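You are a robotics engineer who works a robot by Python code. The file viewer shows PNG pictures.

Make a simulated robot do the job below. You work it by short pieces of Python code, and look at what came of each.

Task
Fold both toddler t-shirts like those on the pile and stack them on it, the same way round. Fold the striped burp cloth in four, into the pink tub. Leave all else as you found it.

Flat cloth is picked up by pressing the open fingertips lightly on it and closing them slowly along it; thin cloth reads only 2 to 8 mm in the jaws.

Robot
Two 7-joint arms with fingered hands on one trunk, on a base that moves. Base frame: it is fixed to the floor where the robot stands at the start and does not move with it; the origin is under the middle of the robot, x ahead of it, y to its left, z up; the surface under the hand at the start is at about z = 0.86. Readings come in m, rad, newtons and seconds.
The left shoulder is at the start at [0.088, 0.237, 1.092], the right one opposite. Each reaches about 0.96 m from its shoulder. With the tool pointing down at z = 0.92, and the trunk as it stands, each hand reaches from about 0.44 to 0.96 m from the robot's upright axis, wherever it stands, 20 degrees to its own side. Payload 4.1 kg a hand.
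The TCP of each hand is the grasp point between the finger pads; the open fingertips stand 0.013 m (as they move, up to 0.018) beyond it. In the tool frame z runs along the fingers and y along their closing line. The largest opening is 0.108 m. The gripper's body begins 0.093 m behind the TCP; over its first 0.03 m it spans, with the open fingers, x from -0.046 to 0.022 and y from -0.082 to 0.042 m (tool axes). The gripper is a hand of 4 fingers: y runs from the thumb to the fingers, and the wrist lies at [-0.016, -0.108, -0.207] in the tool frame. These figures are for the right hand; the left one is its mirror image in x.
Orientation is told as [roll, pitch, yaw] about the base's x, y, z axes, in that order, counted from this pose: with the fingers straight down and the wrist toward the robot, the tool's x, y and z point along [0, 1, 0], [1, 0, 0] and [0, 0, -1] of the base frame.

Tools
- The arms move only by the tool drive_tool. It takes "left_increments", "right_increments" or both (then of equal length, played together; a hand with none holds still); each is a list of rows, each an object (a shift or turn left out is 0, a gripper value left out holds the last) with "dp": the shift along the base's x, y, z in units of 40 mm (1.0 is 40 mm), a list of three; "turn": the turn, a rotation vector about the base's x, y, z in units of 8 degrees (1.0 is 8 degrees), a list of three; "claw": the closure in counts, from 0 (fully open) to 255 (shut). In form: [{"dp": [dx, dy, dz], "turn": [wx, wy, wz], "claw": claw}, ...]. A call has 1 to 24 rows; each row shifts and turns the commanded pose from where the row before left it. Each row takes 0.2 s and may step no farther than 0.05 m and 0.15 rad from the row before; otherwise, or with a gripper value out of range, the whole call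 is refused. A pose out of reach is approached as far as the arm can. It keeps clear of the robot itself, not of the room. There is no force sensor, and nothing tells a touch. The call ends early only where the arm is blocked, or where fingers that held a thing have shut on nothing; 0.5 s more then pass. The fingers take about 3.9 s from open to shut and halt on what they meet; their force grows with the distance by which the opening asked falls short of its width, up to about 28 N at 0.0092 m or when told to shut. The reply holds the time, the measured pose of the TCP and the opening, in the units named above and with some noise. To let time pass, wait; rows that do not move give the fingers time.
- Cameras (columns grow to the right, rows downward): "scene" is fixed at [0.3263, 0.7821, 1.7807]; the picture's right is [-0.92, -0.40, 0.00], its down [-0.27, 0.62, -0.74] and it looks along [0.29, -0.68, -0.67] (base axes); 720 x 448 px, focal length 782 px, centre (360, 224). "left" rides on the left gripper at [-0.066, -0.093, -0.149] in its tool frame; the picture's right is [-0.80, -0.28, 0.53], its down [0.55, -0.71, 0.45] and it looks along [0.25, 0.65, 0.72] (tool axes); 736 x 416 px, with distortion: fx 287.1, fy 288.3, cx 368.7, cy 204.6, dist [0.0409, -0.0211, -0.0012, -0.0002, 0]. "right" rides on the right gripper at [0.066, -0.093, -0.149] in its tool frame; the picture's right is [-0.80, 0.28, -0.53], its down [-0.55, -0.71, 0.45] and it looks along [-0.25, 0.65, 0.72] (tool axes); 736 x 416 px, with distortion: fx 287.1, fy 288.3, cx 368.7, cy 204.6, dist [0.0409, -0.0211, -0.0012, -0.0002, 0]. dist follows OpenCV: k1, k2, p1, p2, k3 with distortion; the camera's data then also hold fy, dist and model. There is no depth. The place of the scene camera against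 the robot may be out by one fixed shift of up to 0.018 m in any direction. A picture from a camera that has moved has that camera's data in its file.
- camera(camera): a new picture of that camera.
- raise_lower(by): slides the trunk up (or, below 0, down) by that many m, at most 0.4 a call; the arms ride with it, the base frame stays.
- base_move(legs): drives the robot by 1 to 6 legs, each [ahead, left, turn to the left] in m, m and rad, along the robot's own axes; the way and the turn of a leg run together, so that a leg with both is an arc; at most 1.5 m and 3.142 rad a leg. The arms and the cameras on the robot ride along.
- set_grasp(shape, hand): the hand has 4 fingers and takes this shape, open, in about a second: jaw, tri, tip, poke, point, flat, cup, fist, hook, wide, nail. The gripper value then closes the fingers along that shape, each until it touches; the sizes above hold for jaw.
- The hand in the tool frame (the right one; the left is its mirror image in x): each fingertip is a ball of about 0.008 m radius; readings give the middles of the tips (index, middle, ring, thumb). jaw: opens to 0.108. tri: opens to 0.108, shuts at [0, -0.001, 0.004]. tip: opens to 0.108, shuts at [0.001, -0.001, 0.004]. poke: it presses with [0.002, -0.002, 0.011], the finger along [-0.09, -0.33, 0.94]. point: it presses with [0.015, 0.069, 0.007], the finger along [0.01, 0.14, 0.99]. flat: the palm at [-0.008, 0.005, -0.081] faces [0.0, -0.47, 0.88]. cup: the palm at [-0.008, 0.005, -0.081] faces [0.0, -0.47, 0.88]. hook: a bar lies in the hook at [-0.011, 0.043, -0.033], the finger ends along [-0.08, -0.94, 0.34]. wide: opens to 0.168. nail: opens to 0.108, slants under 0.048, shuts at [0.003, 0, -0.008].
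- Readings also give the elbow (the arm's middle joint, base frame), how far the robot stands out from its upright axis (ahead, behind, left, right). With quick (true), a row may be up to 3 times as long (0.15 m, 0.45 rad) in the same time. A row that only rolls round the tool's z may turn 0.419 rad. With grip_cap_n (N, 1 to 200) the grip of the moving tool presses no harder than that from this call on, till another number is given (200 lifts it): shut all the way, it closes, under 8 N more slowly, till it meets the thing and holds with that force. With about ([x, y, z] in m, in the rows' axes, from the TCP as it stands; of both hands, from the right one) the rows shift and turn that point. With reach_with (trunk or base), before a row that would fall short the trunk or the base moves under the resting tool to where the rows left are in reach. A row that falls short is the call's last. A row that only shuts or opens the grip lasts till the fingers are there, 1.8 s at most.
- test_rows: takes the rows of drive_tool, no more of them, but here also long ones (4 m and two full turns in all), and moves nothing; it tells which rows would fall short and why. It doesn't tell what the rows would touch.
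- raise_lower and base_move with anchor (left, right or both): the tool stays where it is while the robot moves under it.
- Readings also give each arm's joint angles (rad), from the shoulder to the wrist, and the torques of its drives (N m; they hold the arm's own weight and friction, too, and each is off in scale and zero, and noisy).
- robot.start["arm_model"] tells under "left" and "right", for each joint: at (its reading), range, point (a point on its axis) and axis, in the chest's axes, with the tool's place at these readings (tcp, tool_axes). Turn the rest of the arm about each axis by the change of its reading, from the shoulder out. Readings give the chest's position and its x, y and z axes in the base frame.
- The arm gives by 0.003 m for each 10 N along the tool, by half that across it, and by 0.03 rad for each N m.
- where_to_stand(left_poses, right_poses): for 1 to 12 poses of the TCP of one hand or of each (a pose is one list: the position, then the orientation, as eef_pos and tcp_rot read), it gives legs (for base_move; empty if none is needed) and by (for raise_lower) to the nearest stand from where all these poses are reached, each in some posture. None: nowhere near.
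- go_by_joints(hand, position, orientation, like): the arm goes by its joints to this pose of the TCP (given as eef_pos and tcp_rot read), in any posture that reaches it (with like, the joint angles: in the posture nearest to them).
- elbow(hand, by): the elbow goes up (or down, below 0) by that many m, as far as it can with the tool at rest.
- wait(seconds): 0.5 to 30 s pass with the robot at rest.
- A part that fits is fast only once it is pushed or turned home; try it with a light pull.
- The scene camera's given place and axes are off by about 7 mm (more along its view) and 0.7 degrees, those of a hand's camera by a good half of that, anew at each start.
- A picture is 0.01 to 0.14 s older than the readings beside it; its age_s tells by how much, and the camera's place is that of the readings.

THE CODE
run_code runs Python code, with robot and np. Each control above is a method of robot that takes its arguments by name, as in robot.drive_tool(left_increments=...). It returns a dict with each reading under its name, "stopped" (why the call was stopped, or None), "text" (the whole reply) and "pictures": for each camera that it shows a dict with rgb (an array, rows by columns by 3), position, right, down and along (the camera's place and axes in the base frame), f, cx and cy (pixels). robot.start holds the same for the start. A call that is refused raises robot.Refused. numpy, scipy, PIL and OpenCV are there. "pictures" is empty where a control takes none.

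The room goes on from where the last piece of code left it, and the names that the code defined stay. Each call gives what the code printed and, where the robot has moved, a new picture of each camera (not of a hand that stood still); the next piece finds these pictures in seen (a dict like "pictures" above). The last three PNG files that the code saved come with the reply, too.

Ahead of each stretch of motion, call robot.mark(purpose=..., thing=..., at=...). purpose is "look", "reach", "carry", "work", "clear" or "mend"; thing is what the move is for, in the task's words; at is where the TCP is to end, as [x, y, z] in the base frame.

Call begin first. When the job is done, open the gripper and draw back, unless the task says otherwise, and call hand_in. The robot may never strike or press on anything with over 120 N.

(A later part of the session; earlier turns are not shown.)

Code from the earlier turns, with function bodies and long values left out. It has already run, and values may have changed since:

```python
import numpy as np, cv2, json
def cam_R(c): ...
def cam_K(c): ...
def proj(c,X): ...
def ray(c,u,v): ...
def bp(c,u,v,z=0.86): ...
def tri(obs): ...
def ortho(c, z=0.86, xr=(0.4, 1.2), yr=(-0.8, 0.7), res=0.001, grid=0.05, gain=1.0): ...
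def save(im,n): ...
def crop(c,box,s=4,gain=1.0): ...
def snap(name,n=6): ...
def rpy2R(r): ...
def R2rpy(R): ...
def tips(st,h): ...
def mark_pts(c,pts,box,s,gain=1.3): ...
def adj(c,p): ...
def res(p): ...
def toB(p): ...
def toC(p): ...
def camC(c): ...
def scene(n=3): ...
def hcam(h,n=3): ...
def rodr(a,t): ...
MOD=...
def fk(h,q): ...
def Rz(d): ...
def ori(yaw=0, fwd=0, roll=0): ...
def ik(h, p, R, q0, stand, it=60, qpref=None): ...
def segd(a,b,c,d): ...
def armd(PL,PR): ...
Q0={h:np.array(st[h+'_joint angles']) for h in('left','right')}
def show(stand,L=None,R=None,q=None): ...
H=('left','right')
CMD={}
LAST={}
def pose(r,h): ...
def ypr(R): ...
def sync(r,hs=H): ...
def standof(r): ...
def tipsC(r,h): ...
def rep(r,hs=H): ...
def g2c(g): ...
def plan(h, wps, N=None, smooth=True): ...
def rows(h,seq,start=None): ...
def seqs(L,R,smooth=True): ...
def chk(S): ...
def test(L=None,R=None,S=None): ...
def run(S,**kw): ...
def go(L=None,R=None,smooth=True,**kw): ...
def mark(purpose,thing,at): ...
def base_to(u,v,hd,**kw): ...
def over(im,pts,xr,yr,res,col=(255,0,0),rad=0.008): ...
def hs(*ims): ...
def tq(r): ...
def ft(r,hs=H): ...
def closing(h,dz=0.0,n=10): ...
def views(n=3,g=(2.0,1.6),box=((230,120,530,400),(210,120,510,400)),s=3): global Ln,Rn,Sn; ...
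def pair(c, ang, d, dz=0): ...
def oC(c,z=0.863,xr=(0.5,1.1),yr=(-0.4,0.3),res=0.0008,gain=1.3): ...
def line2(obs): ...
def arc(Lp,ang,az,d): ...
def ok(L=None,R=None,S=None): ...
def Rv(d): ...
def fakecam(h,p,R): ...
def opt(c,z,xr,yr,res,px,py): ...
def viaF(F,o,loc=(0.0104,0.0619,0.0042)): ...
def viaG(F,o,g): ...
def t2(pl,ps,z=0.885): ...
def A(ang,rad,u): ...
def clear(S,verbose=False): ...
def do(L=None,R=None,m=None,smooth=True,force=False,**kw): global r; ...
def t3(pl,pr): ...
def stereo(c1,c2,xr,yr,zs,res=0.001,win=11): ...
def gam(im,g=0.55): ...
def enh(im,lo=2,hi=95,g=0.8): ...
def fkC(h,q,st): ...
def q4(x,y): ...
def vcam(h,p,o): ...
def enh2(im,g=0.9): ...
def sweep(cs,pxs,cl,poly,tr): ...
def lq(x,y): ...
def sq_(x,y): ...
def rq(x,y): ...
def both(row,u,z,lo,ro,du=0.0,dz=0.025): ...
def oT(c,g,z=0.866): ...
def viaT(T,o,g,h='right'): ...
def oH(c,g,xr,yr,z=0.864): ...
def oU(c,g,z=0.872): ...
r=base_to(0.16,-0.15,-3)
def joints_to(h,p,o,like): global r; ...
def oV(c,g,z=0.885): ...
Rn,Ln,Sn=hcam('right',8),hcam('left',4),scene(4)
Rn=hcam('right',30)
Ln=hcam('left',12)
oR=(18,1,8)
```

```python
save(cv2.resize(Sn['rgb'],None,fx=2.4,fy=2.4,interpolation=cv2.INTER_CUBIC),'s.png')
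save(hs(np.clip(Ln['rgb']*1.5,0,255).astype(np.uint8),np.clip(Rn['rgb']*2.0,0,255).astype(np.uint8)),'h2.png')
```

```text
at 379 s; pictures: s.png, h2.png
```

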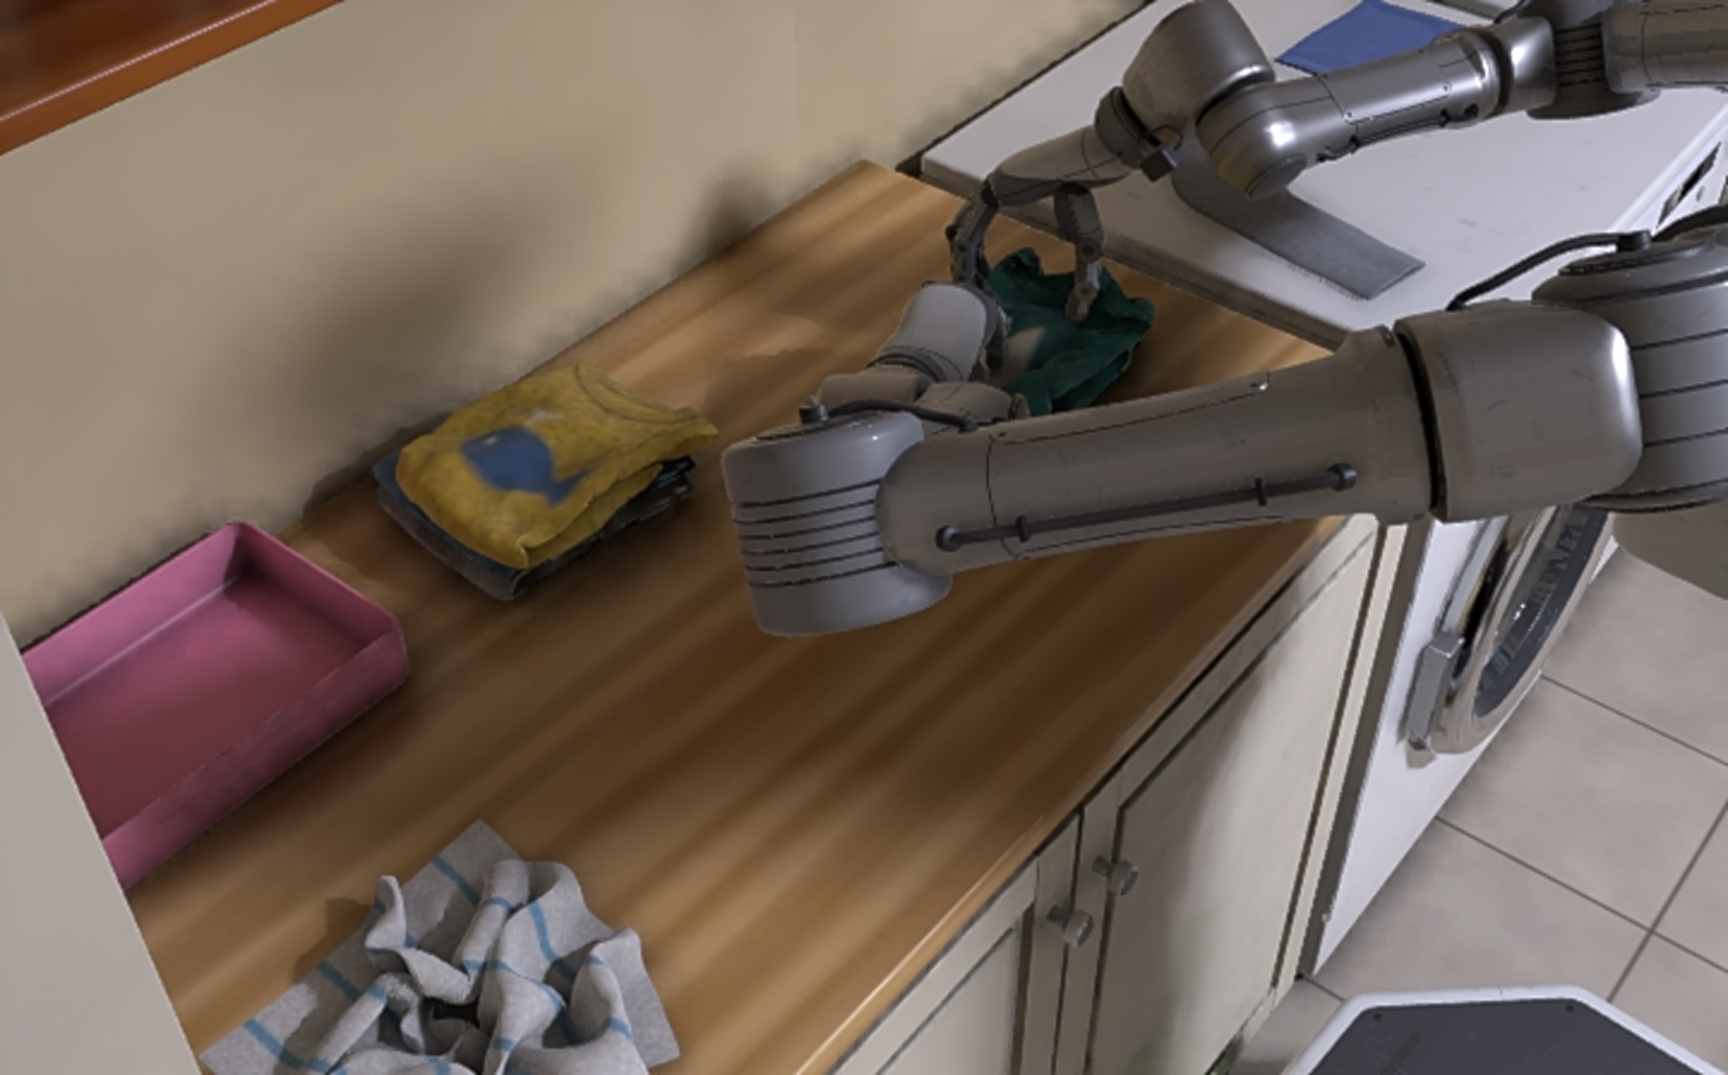

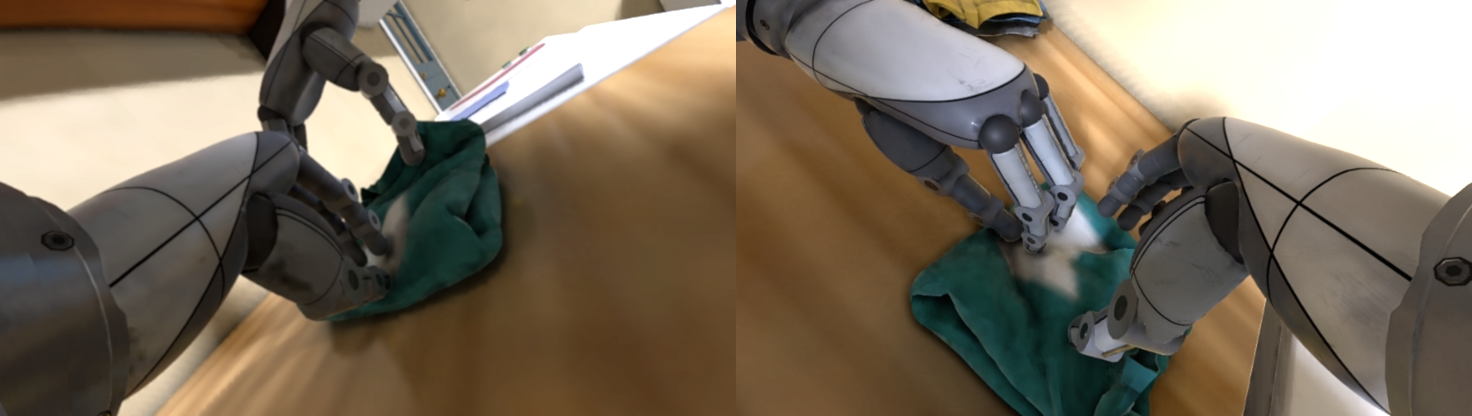

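```python
do(R=[(4,(0.797,-0.255,0.924),None,None),(7,(0.797,-0.277,0.910),None,None)],m=('mend','teal toddler t-shirt'))
print(np.round(tipsC(r,'right'),3))
views(3)
save(hs(crop(Sn,(370,60,530,200),6,1.8),crop(Ln,(330,90,540,300),4,1.8)),'s.png')
```

```text
t 381.1 stopped: None stand [ 0.159 -0.154 -3.638  1.255]
  right [ 0.7972 -0.2793  0.9092] [18.1  0.9  7.6] d [ 0.2 -2.3 -0.8] gap 0.0695 tipz [0.8989 0.8962 0.8975 0.8968] q [ 0.82  0.78 -1.05  1.95  0.64 -1.08  0.99] elb [ 0.49 -0.62  1.09]
[[ 0.834 -0.258  0.907]
 [ 0.841 -0.275  0.904]
 [ 0.847 -0.292  0.905]
 [ 0.759 -0.297  0.905]]
at 382 s; pictures: scene, right, h.png, s.png
```

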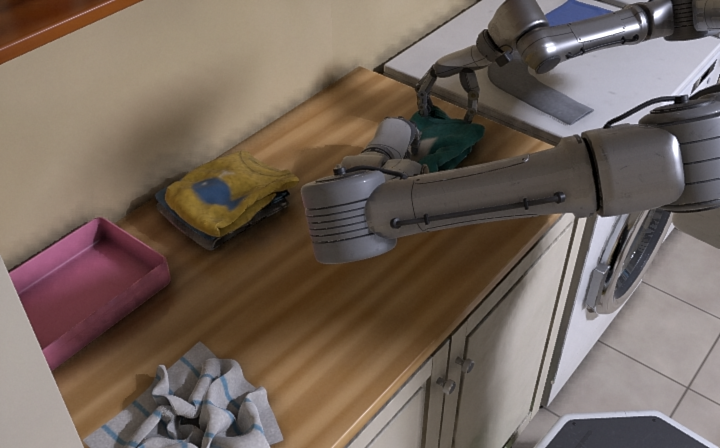

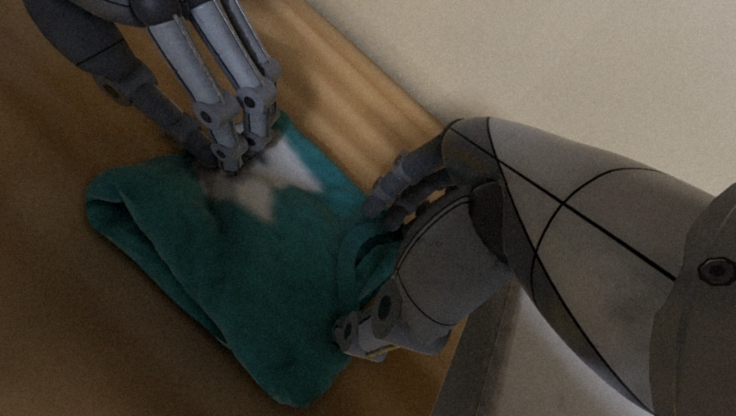

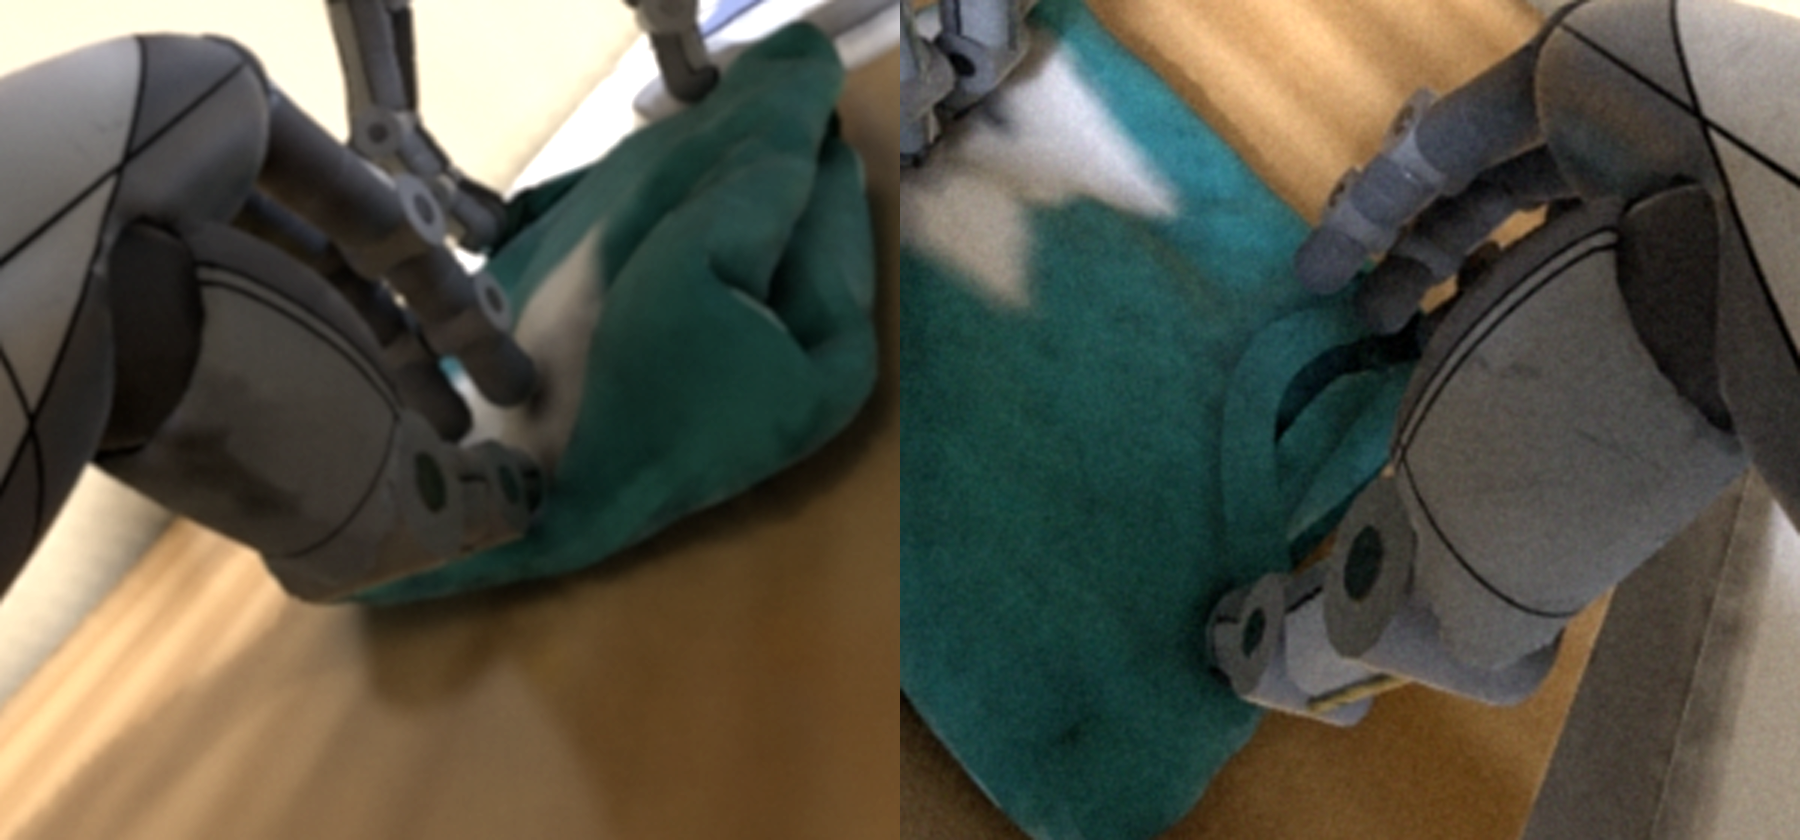

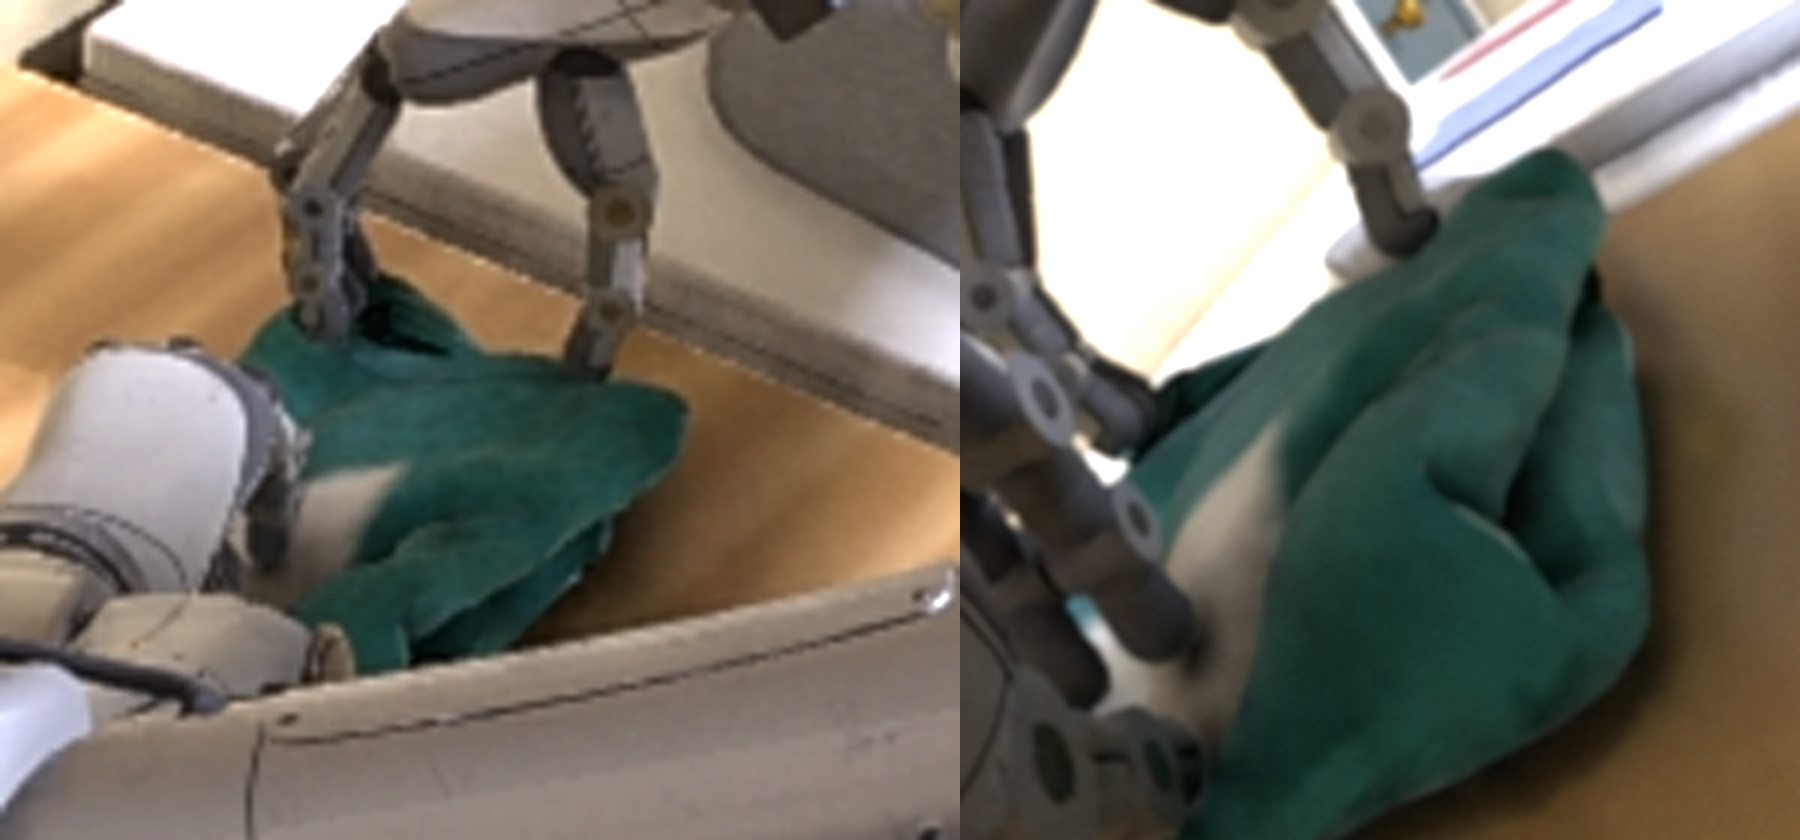

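```python
do(R=[(4,(0.797,-0.278,0.884),None,None),(6,(0.797,-0.278,0.884),None,None)],m=('mend','teal toddler t-shirt'))
print(np.round(tipsC(r,'right'),3))
views(3)
save(hs(crop(Sn,(370,60,530,200),6,1.8),crop(Ln,(330,90,540,300),4,1.8)),'s.png')
```

```text
t 385.5 stopped: None stand [ 0.159 -0.154 -3.638  1.255]
  right [ 0.7971 -0.2804  0.884 ] [18.1  1.   7.6] d [ 0.1 -2.4  0. ] gap 0.0698 tipz [0.8739 0.8711 0.8723 0.8712] q [ 0.79  0.76 -1.06  1.91  0.6  -1.04  0.98] elb [ 0.48 -0.62  1.08]
[[ 0.835 -0.258  0.882]
 [ 0.841 -0.276  0.879]
 [ 0.847 -0.293  0.88 ]
 [ 0.758 -0.299  0.879]]
at 386 s; pictures: scene, right, h.png, s.png
```

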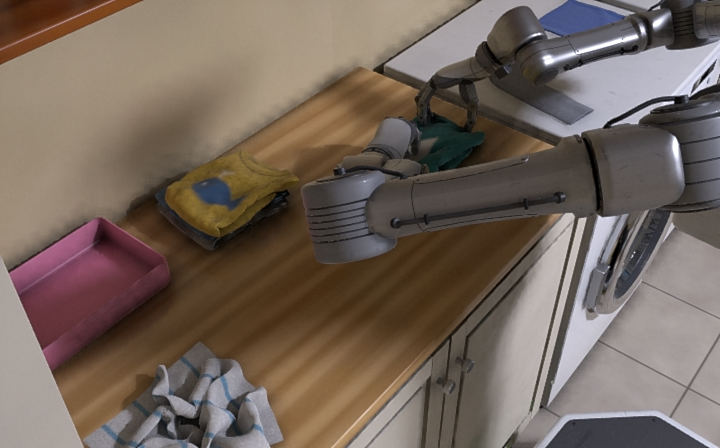

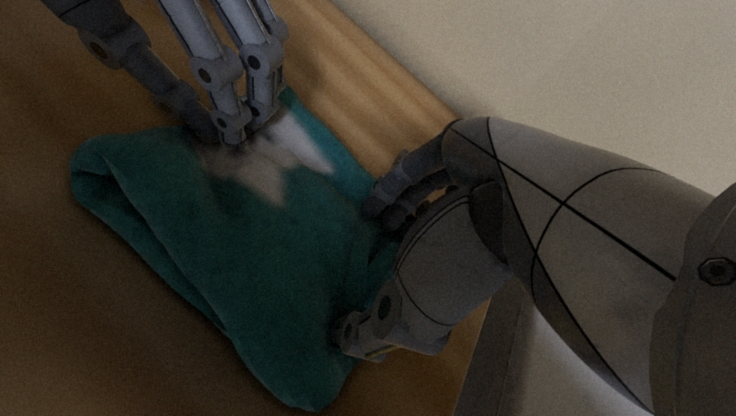

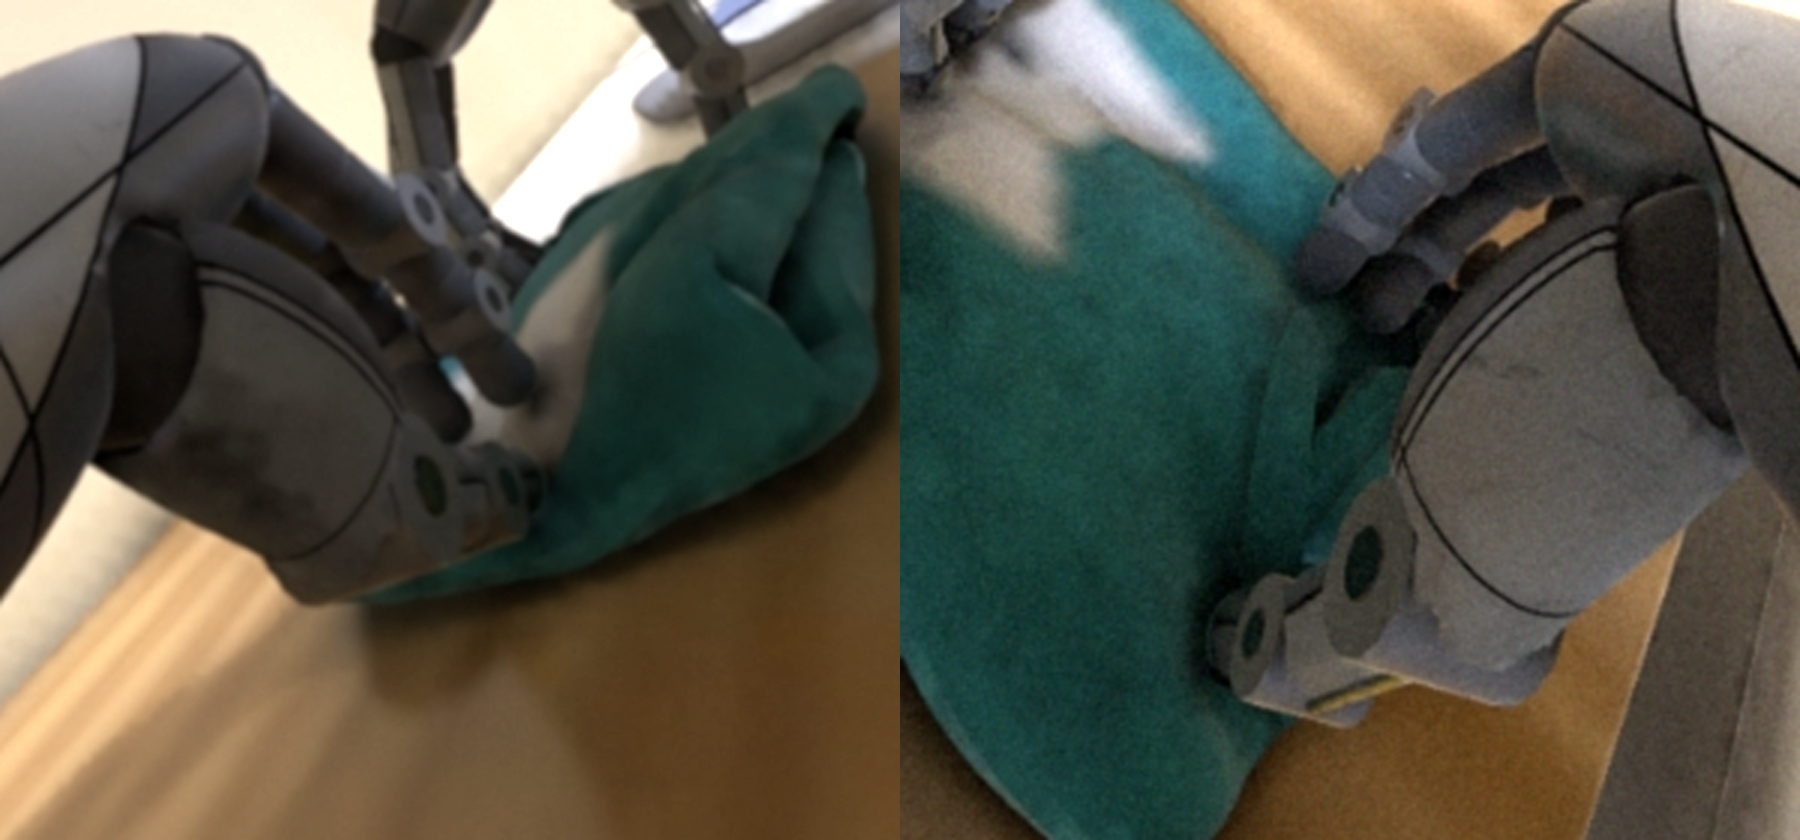

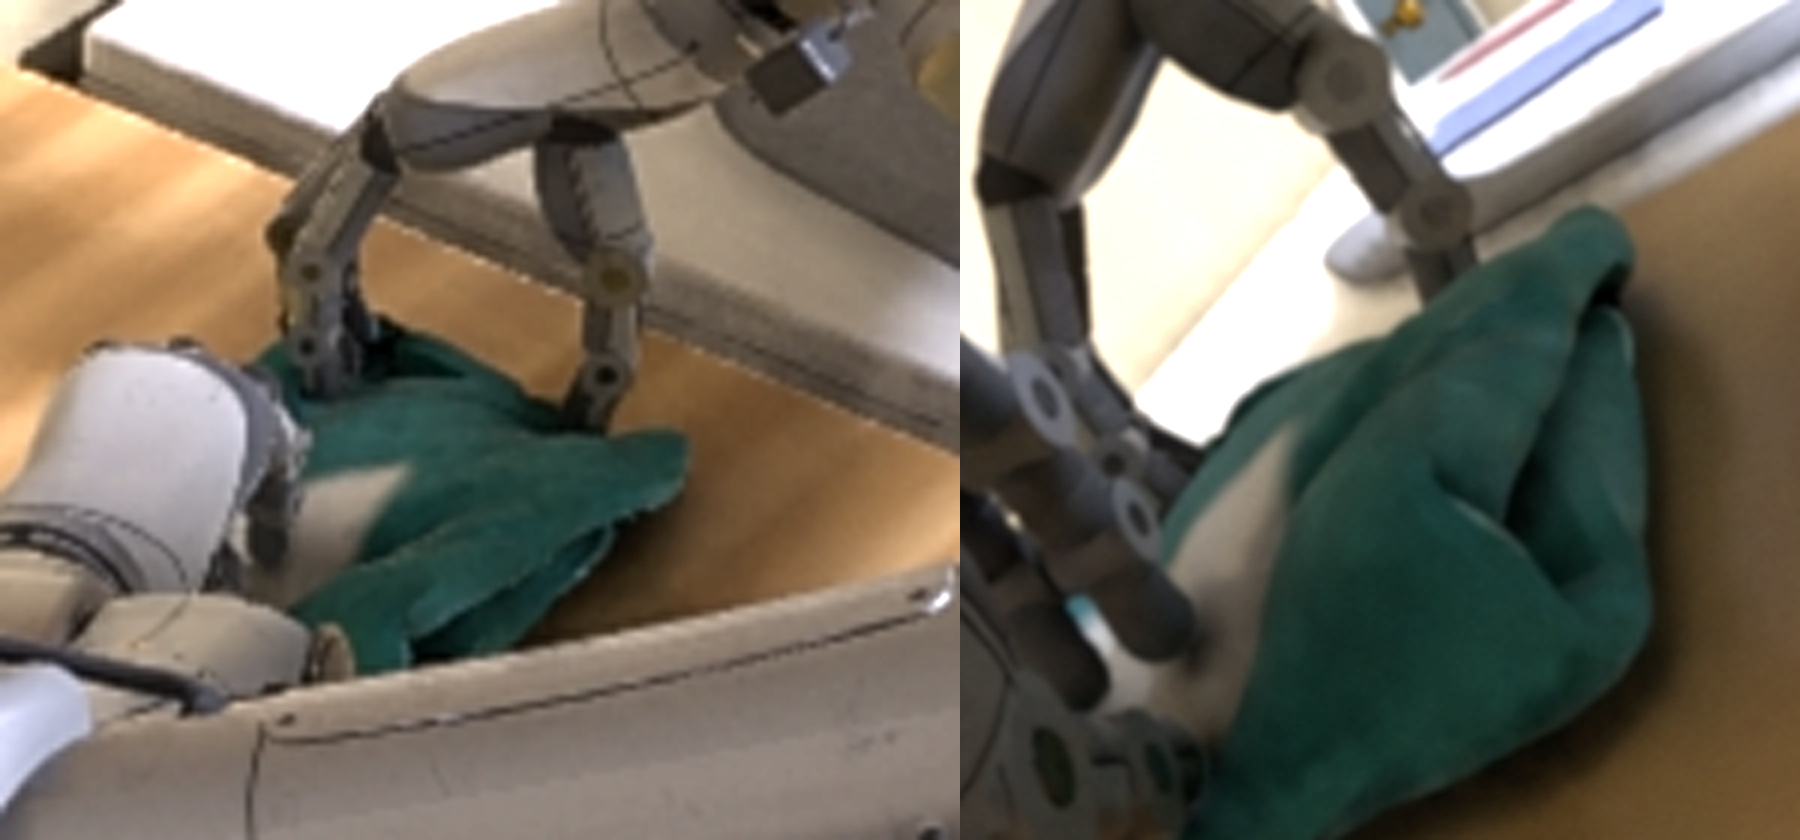

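```python
do(L=[(3,(0.797,-0.150,0.915),None,None),(11,(0.815,-0.135,0.975),(-22,0,-10),0.06)],
   R=[(3,(0.797,-0.280,0.915),None,None),(11,(0.815,-0.295,0.975),(20,0,10),0.06)],m=('reach','teal toddler t-shirt'))
views(4)
save(hs(oV(Ln,1.6),oV(Rn,2.0),oV(Sn,1.6)),'s.png')
```

```text
NOT RUN: left hand would fall short: row 11 (row 11: joint 3, 5 at its end (1 is at the shoulder); short by 0.006 m and 0.14 rad; another posture of the arm re []
at 386 s; pictures: scene, left, h.png, s.png
```

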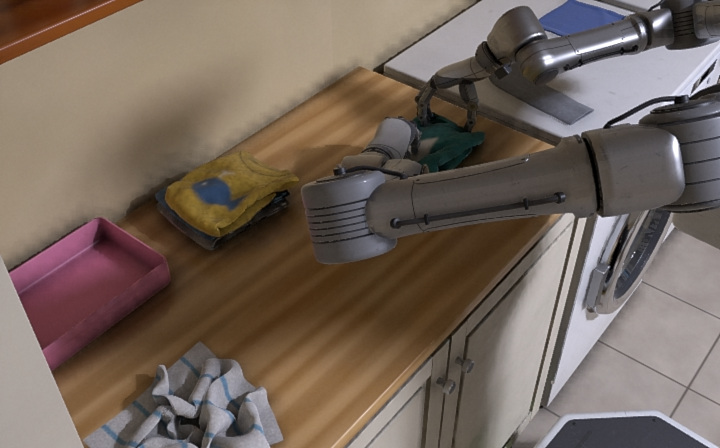

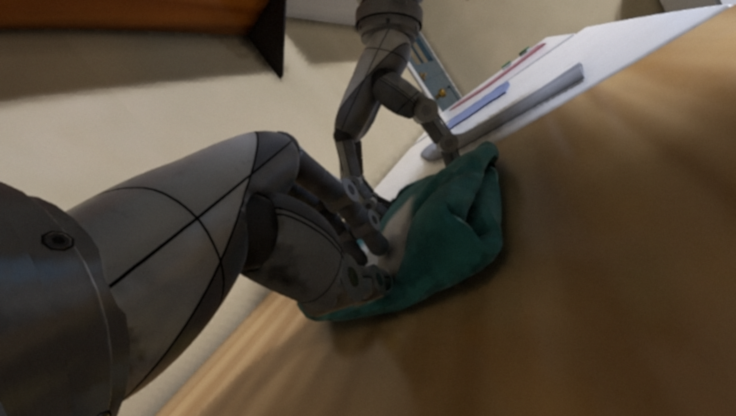

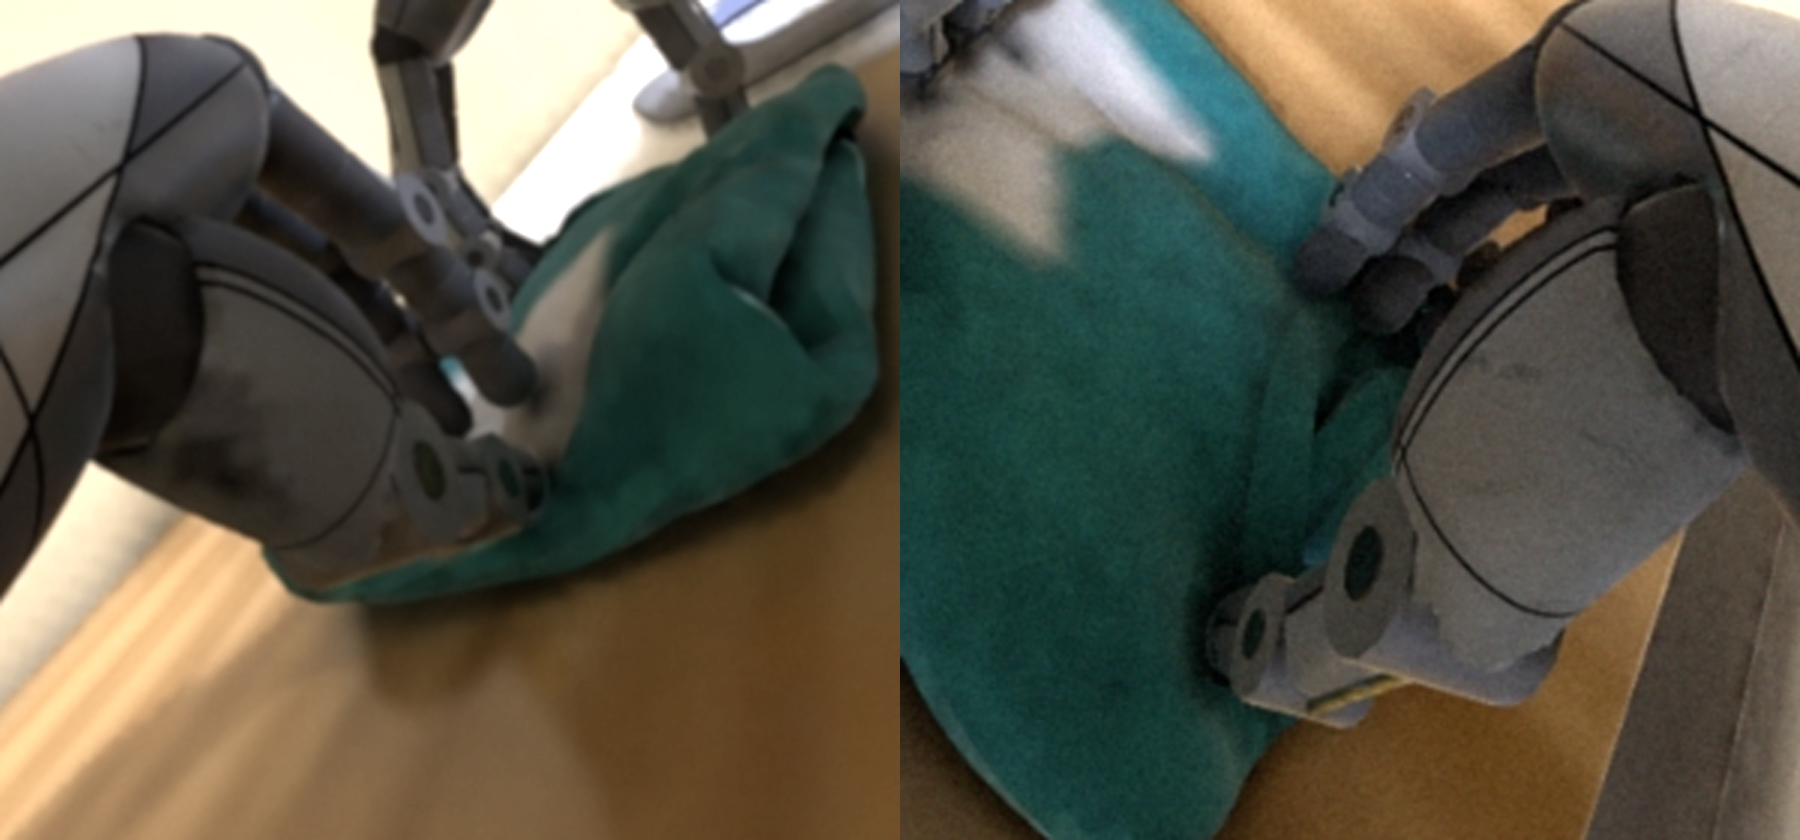

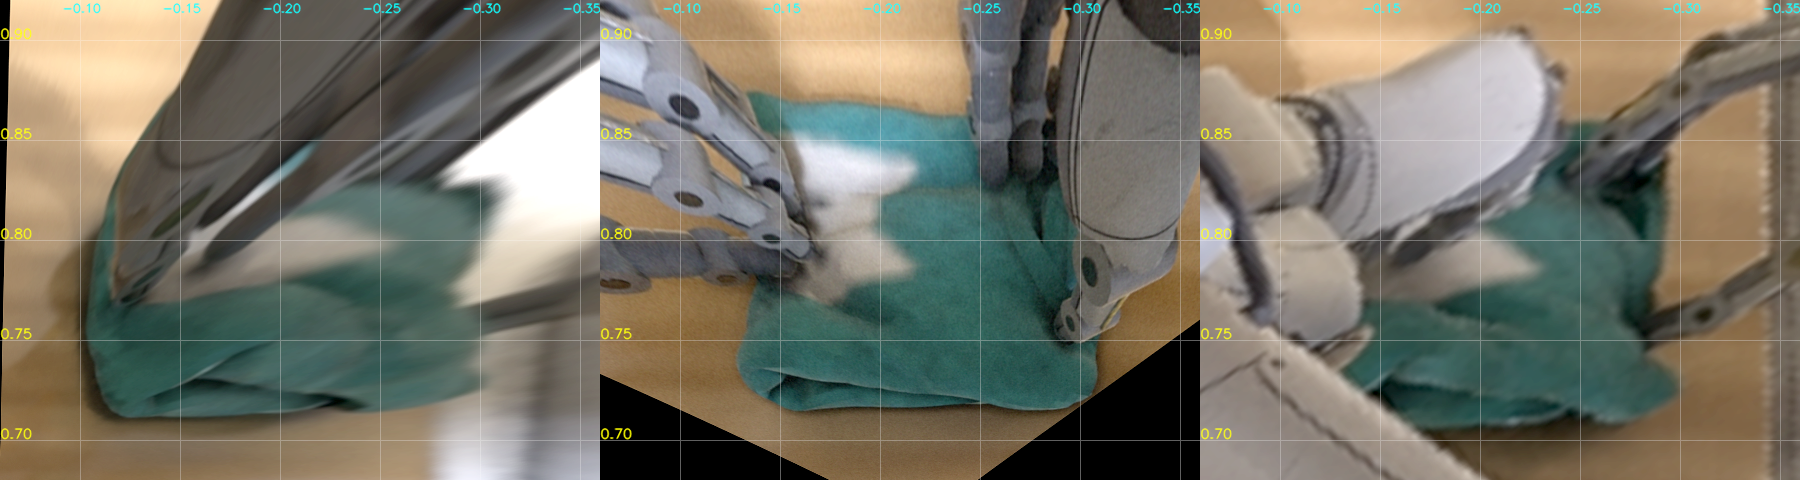

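```python
r0=LAST['r']; rep(r0)
print(MOD['left']['rng'].round(2).T); print(MOD['right']['rng'].round(2).T)
q={h:np.array(r0[h+'_joint angles']) for h in H}
st=standof(r0)
for oL in [(-22,0,-10),(-30,0,-10),(-30,10,-10),(-40,10,-5),(-20,-8,-10)]:
    show(st,((0.815,-0.135,0.975),oL),None,q)
    print(ok(L=[(3,(0.797,-0.150,0.915),None,None),(13,(0.815,-0.135,0.975),oL,0.06)]))
print(robot.test_rows(left_increments=rows('left',plan('left',[(3,(0.797,-0.150,0.915),None,None),(13,(0.815,-0.135,0.975),(-22,0,-10),0.06)],13,True)))['text'])
print(Q0)
```

```text
t 385.5 stopped: None stand [ 0.159 -0.154 -3.638  1.255]
  left [ 0.7971 -0.1528  0.8856] [-70.3  38.1   0.3] d [0.1 0.2 1.6] gap 0.0097 tipz [0.8818 0.881  0.8851 0.8669] q [ 1.05  0.9  -1.59  1.79  1.39  0.23 -0.2 ] elb [0.56 0.29 1.16]
  right [ 0.7971 -0.2804  0.884 ] [18.1  1.   7.6] d [ 0.1 -2.4  0. ] gap 0.0698 tipz [0.8739 0.8711 0.8723 0.8712] q [ 0.79  0.76 -1.06  1.91  0.6  -1.04  0.98] elb [ 0.48 -0.62  1.08]
[[-1.15 -0.4  -2.57  0.03 -2.86 -2.01 -3.  ]
 [ 2.97  2.57  2.57  2.51  2.86  2.01  3.  ]]
[[-1.15 -0.4  -2.57  0.03 -2.86 -2.01 -3.  ]
 [ 2.97  2.57  2.57  2.51  2.86  2.01  3.  ]]
  left ((0.815, -0.135, 0.975), (-22, 0, -10)) err 0.071 7.9 [ 2.2   0.31 -2.54  1.85  2.83  0.32  0.25] elbow [ 0.58 -0.03  1.48] wrist [ 0.72 -0.09  1.18]
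left hand would fall short: row 13 (row 13: joint 3, 5 at its end (1 is at the shoulder); short by 0.003 m and 0.122 rad; another posture of the arm r
  left ((0.815, -0.135, 0.975), (-30, 0, -10)) err 0.014 1.4 [ 2.14  0.42 -2.54  1.81  2.82  0.23  0.08] elbow [0.59 0.02 1.47] wrist [ 0.75 -0.04  1.18]
every row is in reach
  left ((0.815, -0.135, 0.975), (-30, 10, -10)) err 0.013 1.6 [ 2.11  0.45 -2.54  1.9   2.83  0.5  -0.03] elbow [0.6  0.04 1.47] wrist [ 0.72 -0.03  1.16]
every row is in reach
  left ((0.815, -0.135, 0.975), (-40, 10, -5)) err 0.000 0.0 [ 2.09  0.51 -2.51  1.89  2.78  0.42 -0.19] elbow [0.6  0.06 1.46] wrist [ 0.73 -0.02  1.16]
every row is in reach
  left ((0.815, -0.135, 0.975), (-20, -8, -10)) err 0.056 5.5 [ 2.19  0.31 -2.54  1.76  2.82  0.1   0.36] elbow [ 0.58 -0.02  1.48] wrist [ 0.75 -0.09  1.19]
left hand would fall short: row 13 (row 13: joint 3, 5 at its end (1 is at the shoulder); short by 0.004 m and 0.122 rad; another posture of the arm r
left hand would fall short: row 13 (row 13: joint 3, 5 at its end (1 is at the shoulder); short by 0.003 m and 0.122 rad; another posture of the arm reaches the last pose; with reach_with the robot looks for a place from which the rows are in reach)
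left fingertips at the last pose, as now bent (base frame): [[0.749, -0.368, 0.973], [0.761, -0.353, 0.969], [0.773, -0.339, 0.97], [0.737, -0.347, 0.971]]
{'left': array([ 0.946,  1.265, -0.386,  2.213,  1.234, -1.698,  0.99 ]), 'right': array([ 1.473,  1.061, -0.709,  1.819, -1.869,  1.765, -2.176])}
at 386 s; pictures: scene
```

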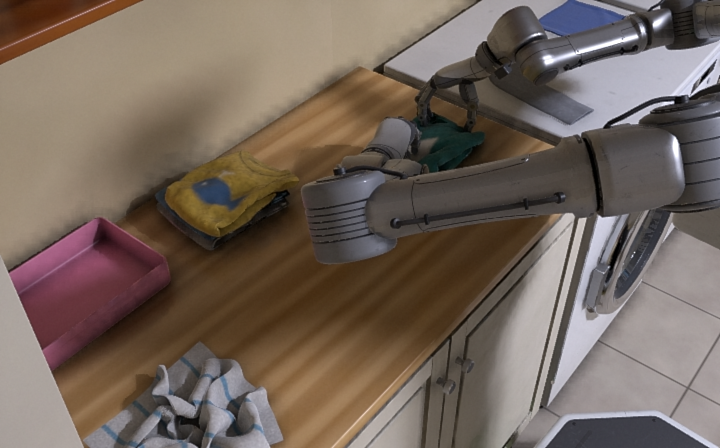

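```python
def trace(L=None,R=None,step=1):
    S=seqs(L,R); st=standof(LAST['r']); q={h:np.array(LAST['r'][h+'_joint angles']) for h in H}; P={}
    for h in H: P[h]=ik(h,CMD[h][0],CMD[h][1],q[h],st,it=5)[3]
    n=len(next(iter(S.values())))
    for i in range(0,n):
        s_=''
        for h,sq in S.items():
            p,R_,c=sq[i]; q[h],e1,e2,P[h]=ik(h,p,R_,q[h],st,it=14); s_+=' %s %s el %s e %.3f'%(h[0],np.round(q[h],2),np.round(P[h][3],2),e1)
        if i%step==0 or i==n-1: print(i,s_,armd(P['left'],P['right']).min())
    print(ok(S=S))
Lw=[(2,(0.797,-0.150,0.905),(-70,33,0),None),(7,(0.803,-0.135,0.955),(-64,6,-3),None),(14,(0.815,-0.135,0.975),(-22,0,-10),0.06)]
Rw=[(3,(0.797,-0.280,0.915),None,None),(11,(0.815,-0.295,0.975),(20,0,10),0.06)]
trace(Lw,Rw)
```

```text
0  l [ 1.07  0.91 -1.59  1.79  1.39  0.18 -0.16] el [0.56 0.29 1.17] e 0.000 r [ 0.82  0.74 -1.06  1.88  0.63 -1.05  0.97] el [ 0.48 -0.62  1.08] e 0.000 0.13
1  l [ 1.01  0.92 -1.44  1.82  1.45  0.01 -0.24] el [0.55 0.3  1.16] e 0.000 r [ 0.83  0.75 -1.06  1.9   0.64 -1.06  0.97] el [ 0.49 -0.62  1.09] e 0.000 0.13
2  l [ 0.89  0.9  -1.21  1.85  1.25 -0.26 -0.09] el [0.54 0.3  1.13] e 0.000 r [ 0.84  0.76 -1.05  1.91  0.66 -1.08  0.97] el [ 0.49 -0.62  1.09] e 0.000 0.13
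3  l [ 0.92  0.9  -1.19  1.87  1.2  -0.4   0.02] el [0.54 0.3  1.14] e 0.000 r [ 0.85  0.77 -1.04  1.92  0.69 -1.08  0.97] el [ 0.49 -0.62  1.1 ] e 0.000 0.14
4  l [ 0.97  0.9  -1.19  1.88  1.19 -0.52  0.09] el [0.55 0.29 1.15] e 0.000 r [ 0.87  0.78 -1.04  1.93  0.71 -1.09  0.96] el [ 0.49 -0.62  1.1 ] e 0.000 0.14
5  l [ 1.03  0.89 -1.2   1.88  1.22 -0.62  0.14] el [0.56 0.29 1.17] e 0.000 r [ 0.88  0.79 -1.03  1.93  0.74 -1.09  0.95] el [ 0.49 -0.63  1.11] e 0.000 0.15
6  l [ 1.09  0.88 -1.21  1.86  1.25 -0.73  0.18] el [0.58 0.27 1.18] e 0.000 r [ 0.89  0.8  -1.02  1.93  0.77 -1.09  0.94] el [ 0.49 -0.63  1.11] e 0.000 0.15
7  l [ 1.07  0.87 -1.2   1.88  1.15 -0.76  0.35] el [0.57 0.28 1.18] e 0.000 r [ 0.91  0.81 -1.01  1.93  0.8  -1.09  0.93] el [ 0.5  -0.63  1.12] e 0.000 0.15
8  l [ 1.05  0.87 -1.18  1.9   1.05 -0.81  0.51] el [0.57 0.27 1.17] e 0.000 r [ 0.92  0.82 -1.01  1.92  0.83 -1.09  0.92] el [ 0.5  -0.63  1.13] e 0.000 0.15
9  l [ 1.04  0.85 -1.16  1.92  0.98 -0.86  0.65] el [0.57 0.27 1.17] e 0.000 r [ 0.93  0.82 -1.    1.92  0.85 -1.09  0.9 ] el [ 0.5  -0.63  1.13] e 0.000 0.16
10  l [ 1.03  0.84 -1.14  1.93  0.91 -0.92  0.78] el [0.57 0.27 1.16] e 0.000 r [ 0.94  0.83 -1.    1.91  0.88 -1.08  0.89] el [ 0.5  -0.63  1.14] e 0.000 0.16
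11  l [ 1.02  0.83 -1.13  1.94  0.85 -0.99  0.9 ] el [0.57 0.27 1.15] e 0.000 r [ 0.95  0.83 -1.    1.91  0.88 -1.08  0.89] el [ 0.5  -0.63  1.14] e 0.000 0.16
12  l [ 1.01  0.81 -1.11  1.94  0.81 -1.06  1.01] el [0.57 0.26 1.15] e 0.000 r [ 0.95  0.83 -1.    1.91  0.88 -1.08  0.89] el [ 0.5  -0.63  1.14] e 0.000 0.16
13  l [ 1.01  0.79 -1.11  1.94  0.77 -1.13  1.12] el [0.58 0.26 1.14] e 0.000 r [ 0.95  0.83 -1.    1.91  0.88 -1.08  0.89] el [ 0.5  -0.63  1.14] e 0.000 0.16
every row is in reach
at 386 s; pictures: scene
```

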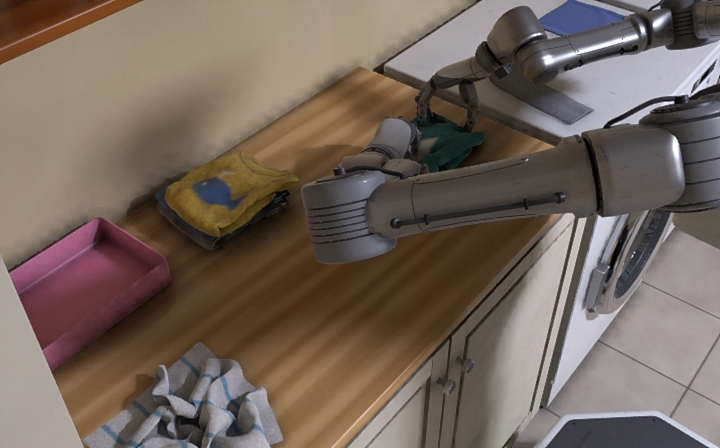

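```python
Lw=[(2,(0.797,-0.150,0.908),(-70,33,0),None),(7,(0.803,-0.135,0.955),(-64,6,-3),0.02),(14,(0.815,-0.135,0.975),(-22,0,-10),0.06)]
do(Lw,Rw,m=('reach','teal toddler t-shirt'))
views(4)
save(hs(oV(Ln,1.6),oV(Rn,2.0),oV(Sn,1.6)),'s.png')
```

```text
t 389.7 stopped: None stand [ 0.159 -0.154 -3.638  1.254]
  left [ 0.8148 -0.1355  0.9759] [-22.   -0.2 -10.3] d [-0.2 -0.5  0.9] gap 0.0574 tipz [0.9651 0.9616 0.9616 0.9644] q [ 1.01  0.78 -1.09  1.97  0.76 -1.16  1.14] elb [0.58 0.26 1.14]
  right [ 0.8151 -0.2969  0.9745] [20.2  0.1  9.8] d [ 0.1 -1.9 -0.5] gap 0.0598 tipz [0.9642 0.9603 0.9612 0.9627] q [ 0.93  0.86 -0.99  1.96  0.87 -1.09  0.9 ] elb [ 0.5  -0.64  1.14]
at 390 s; pictures: scene, right, left, h.png, s.png
```

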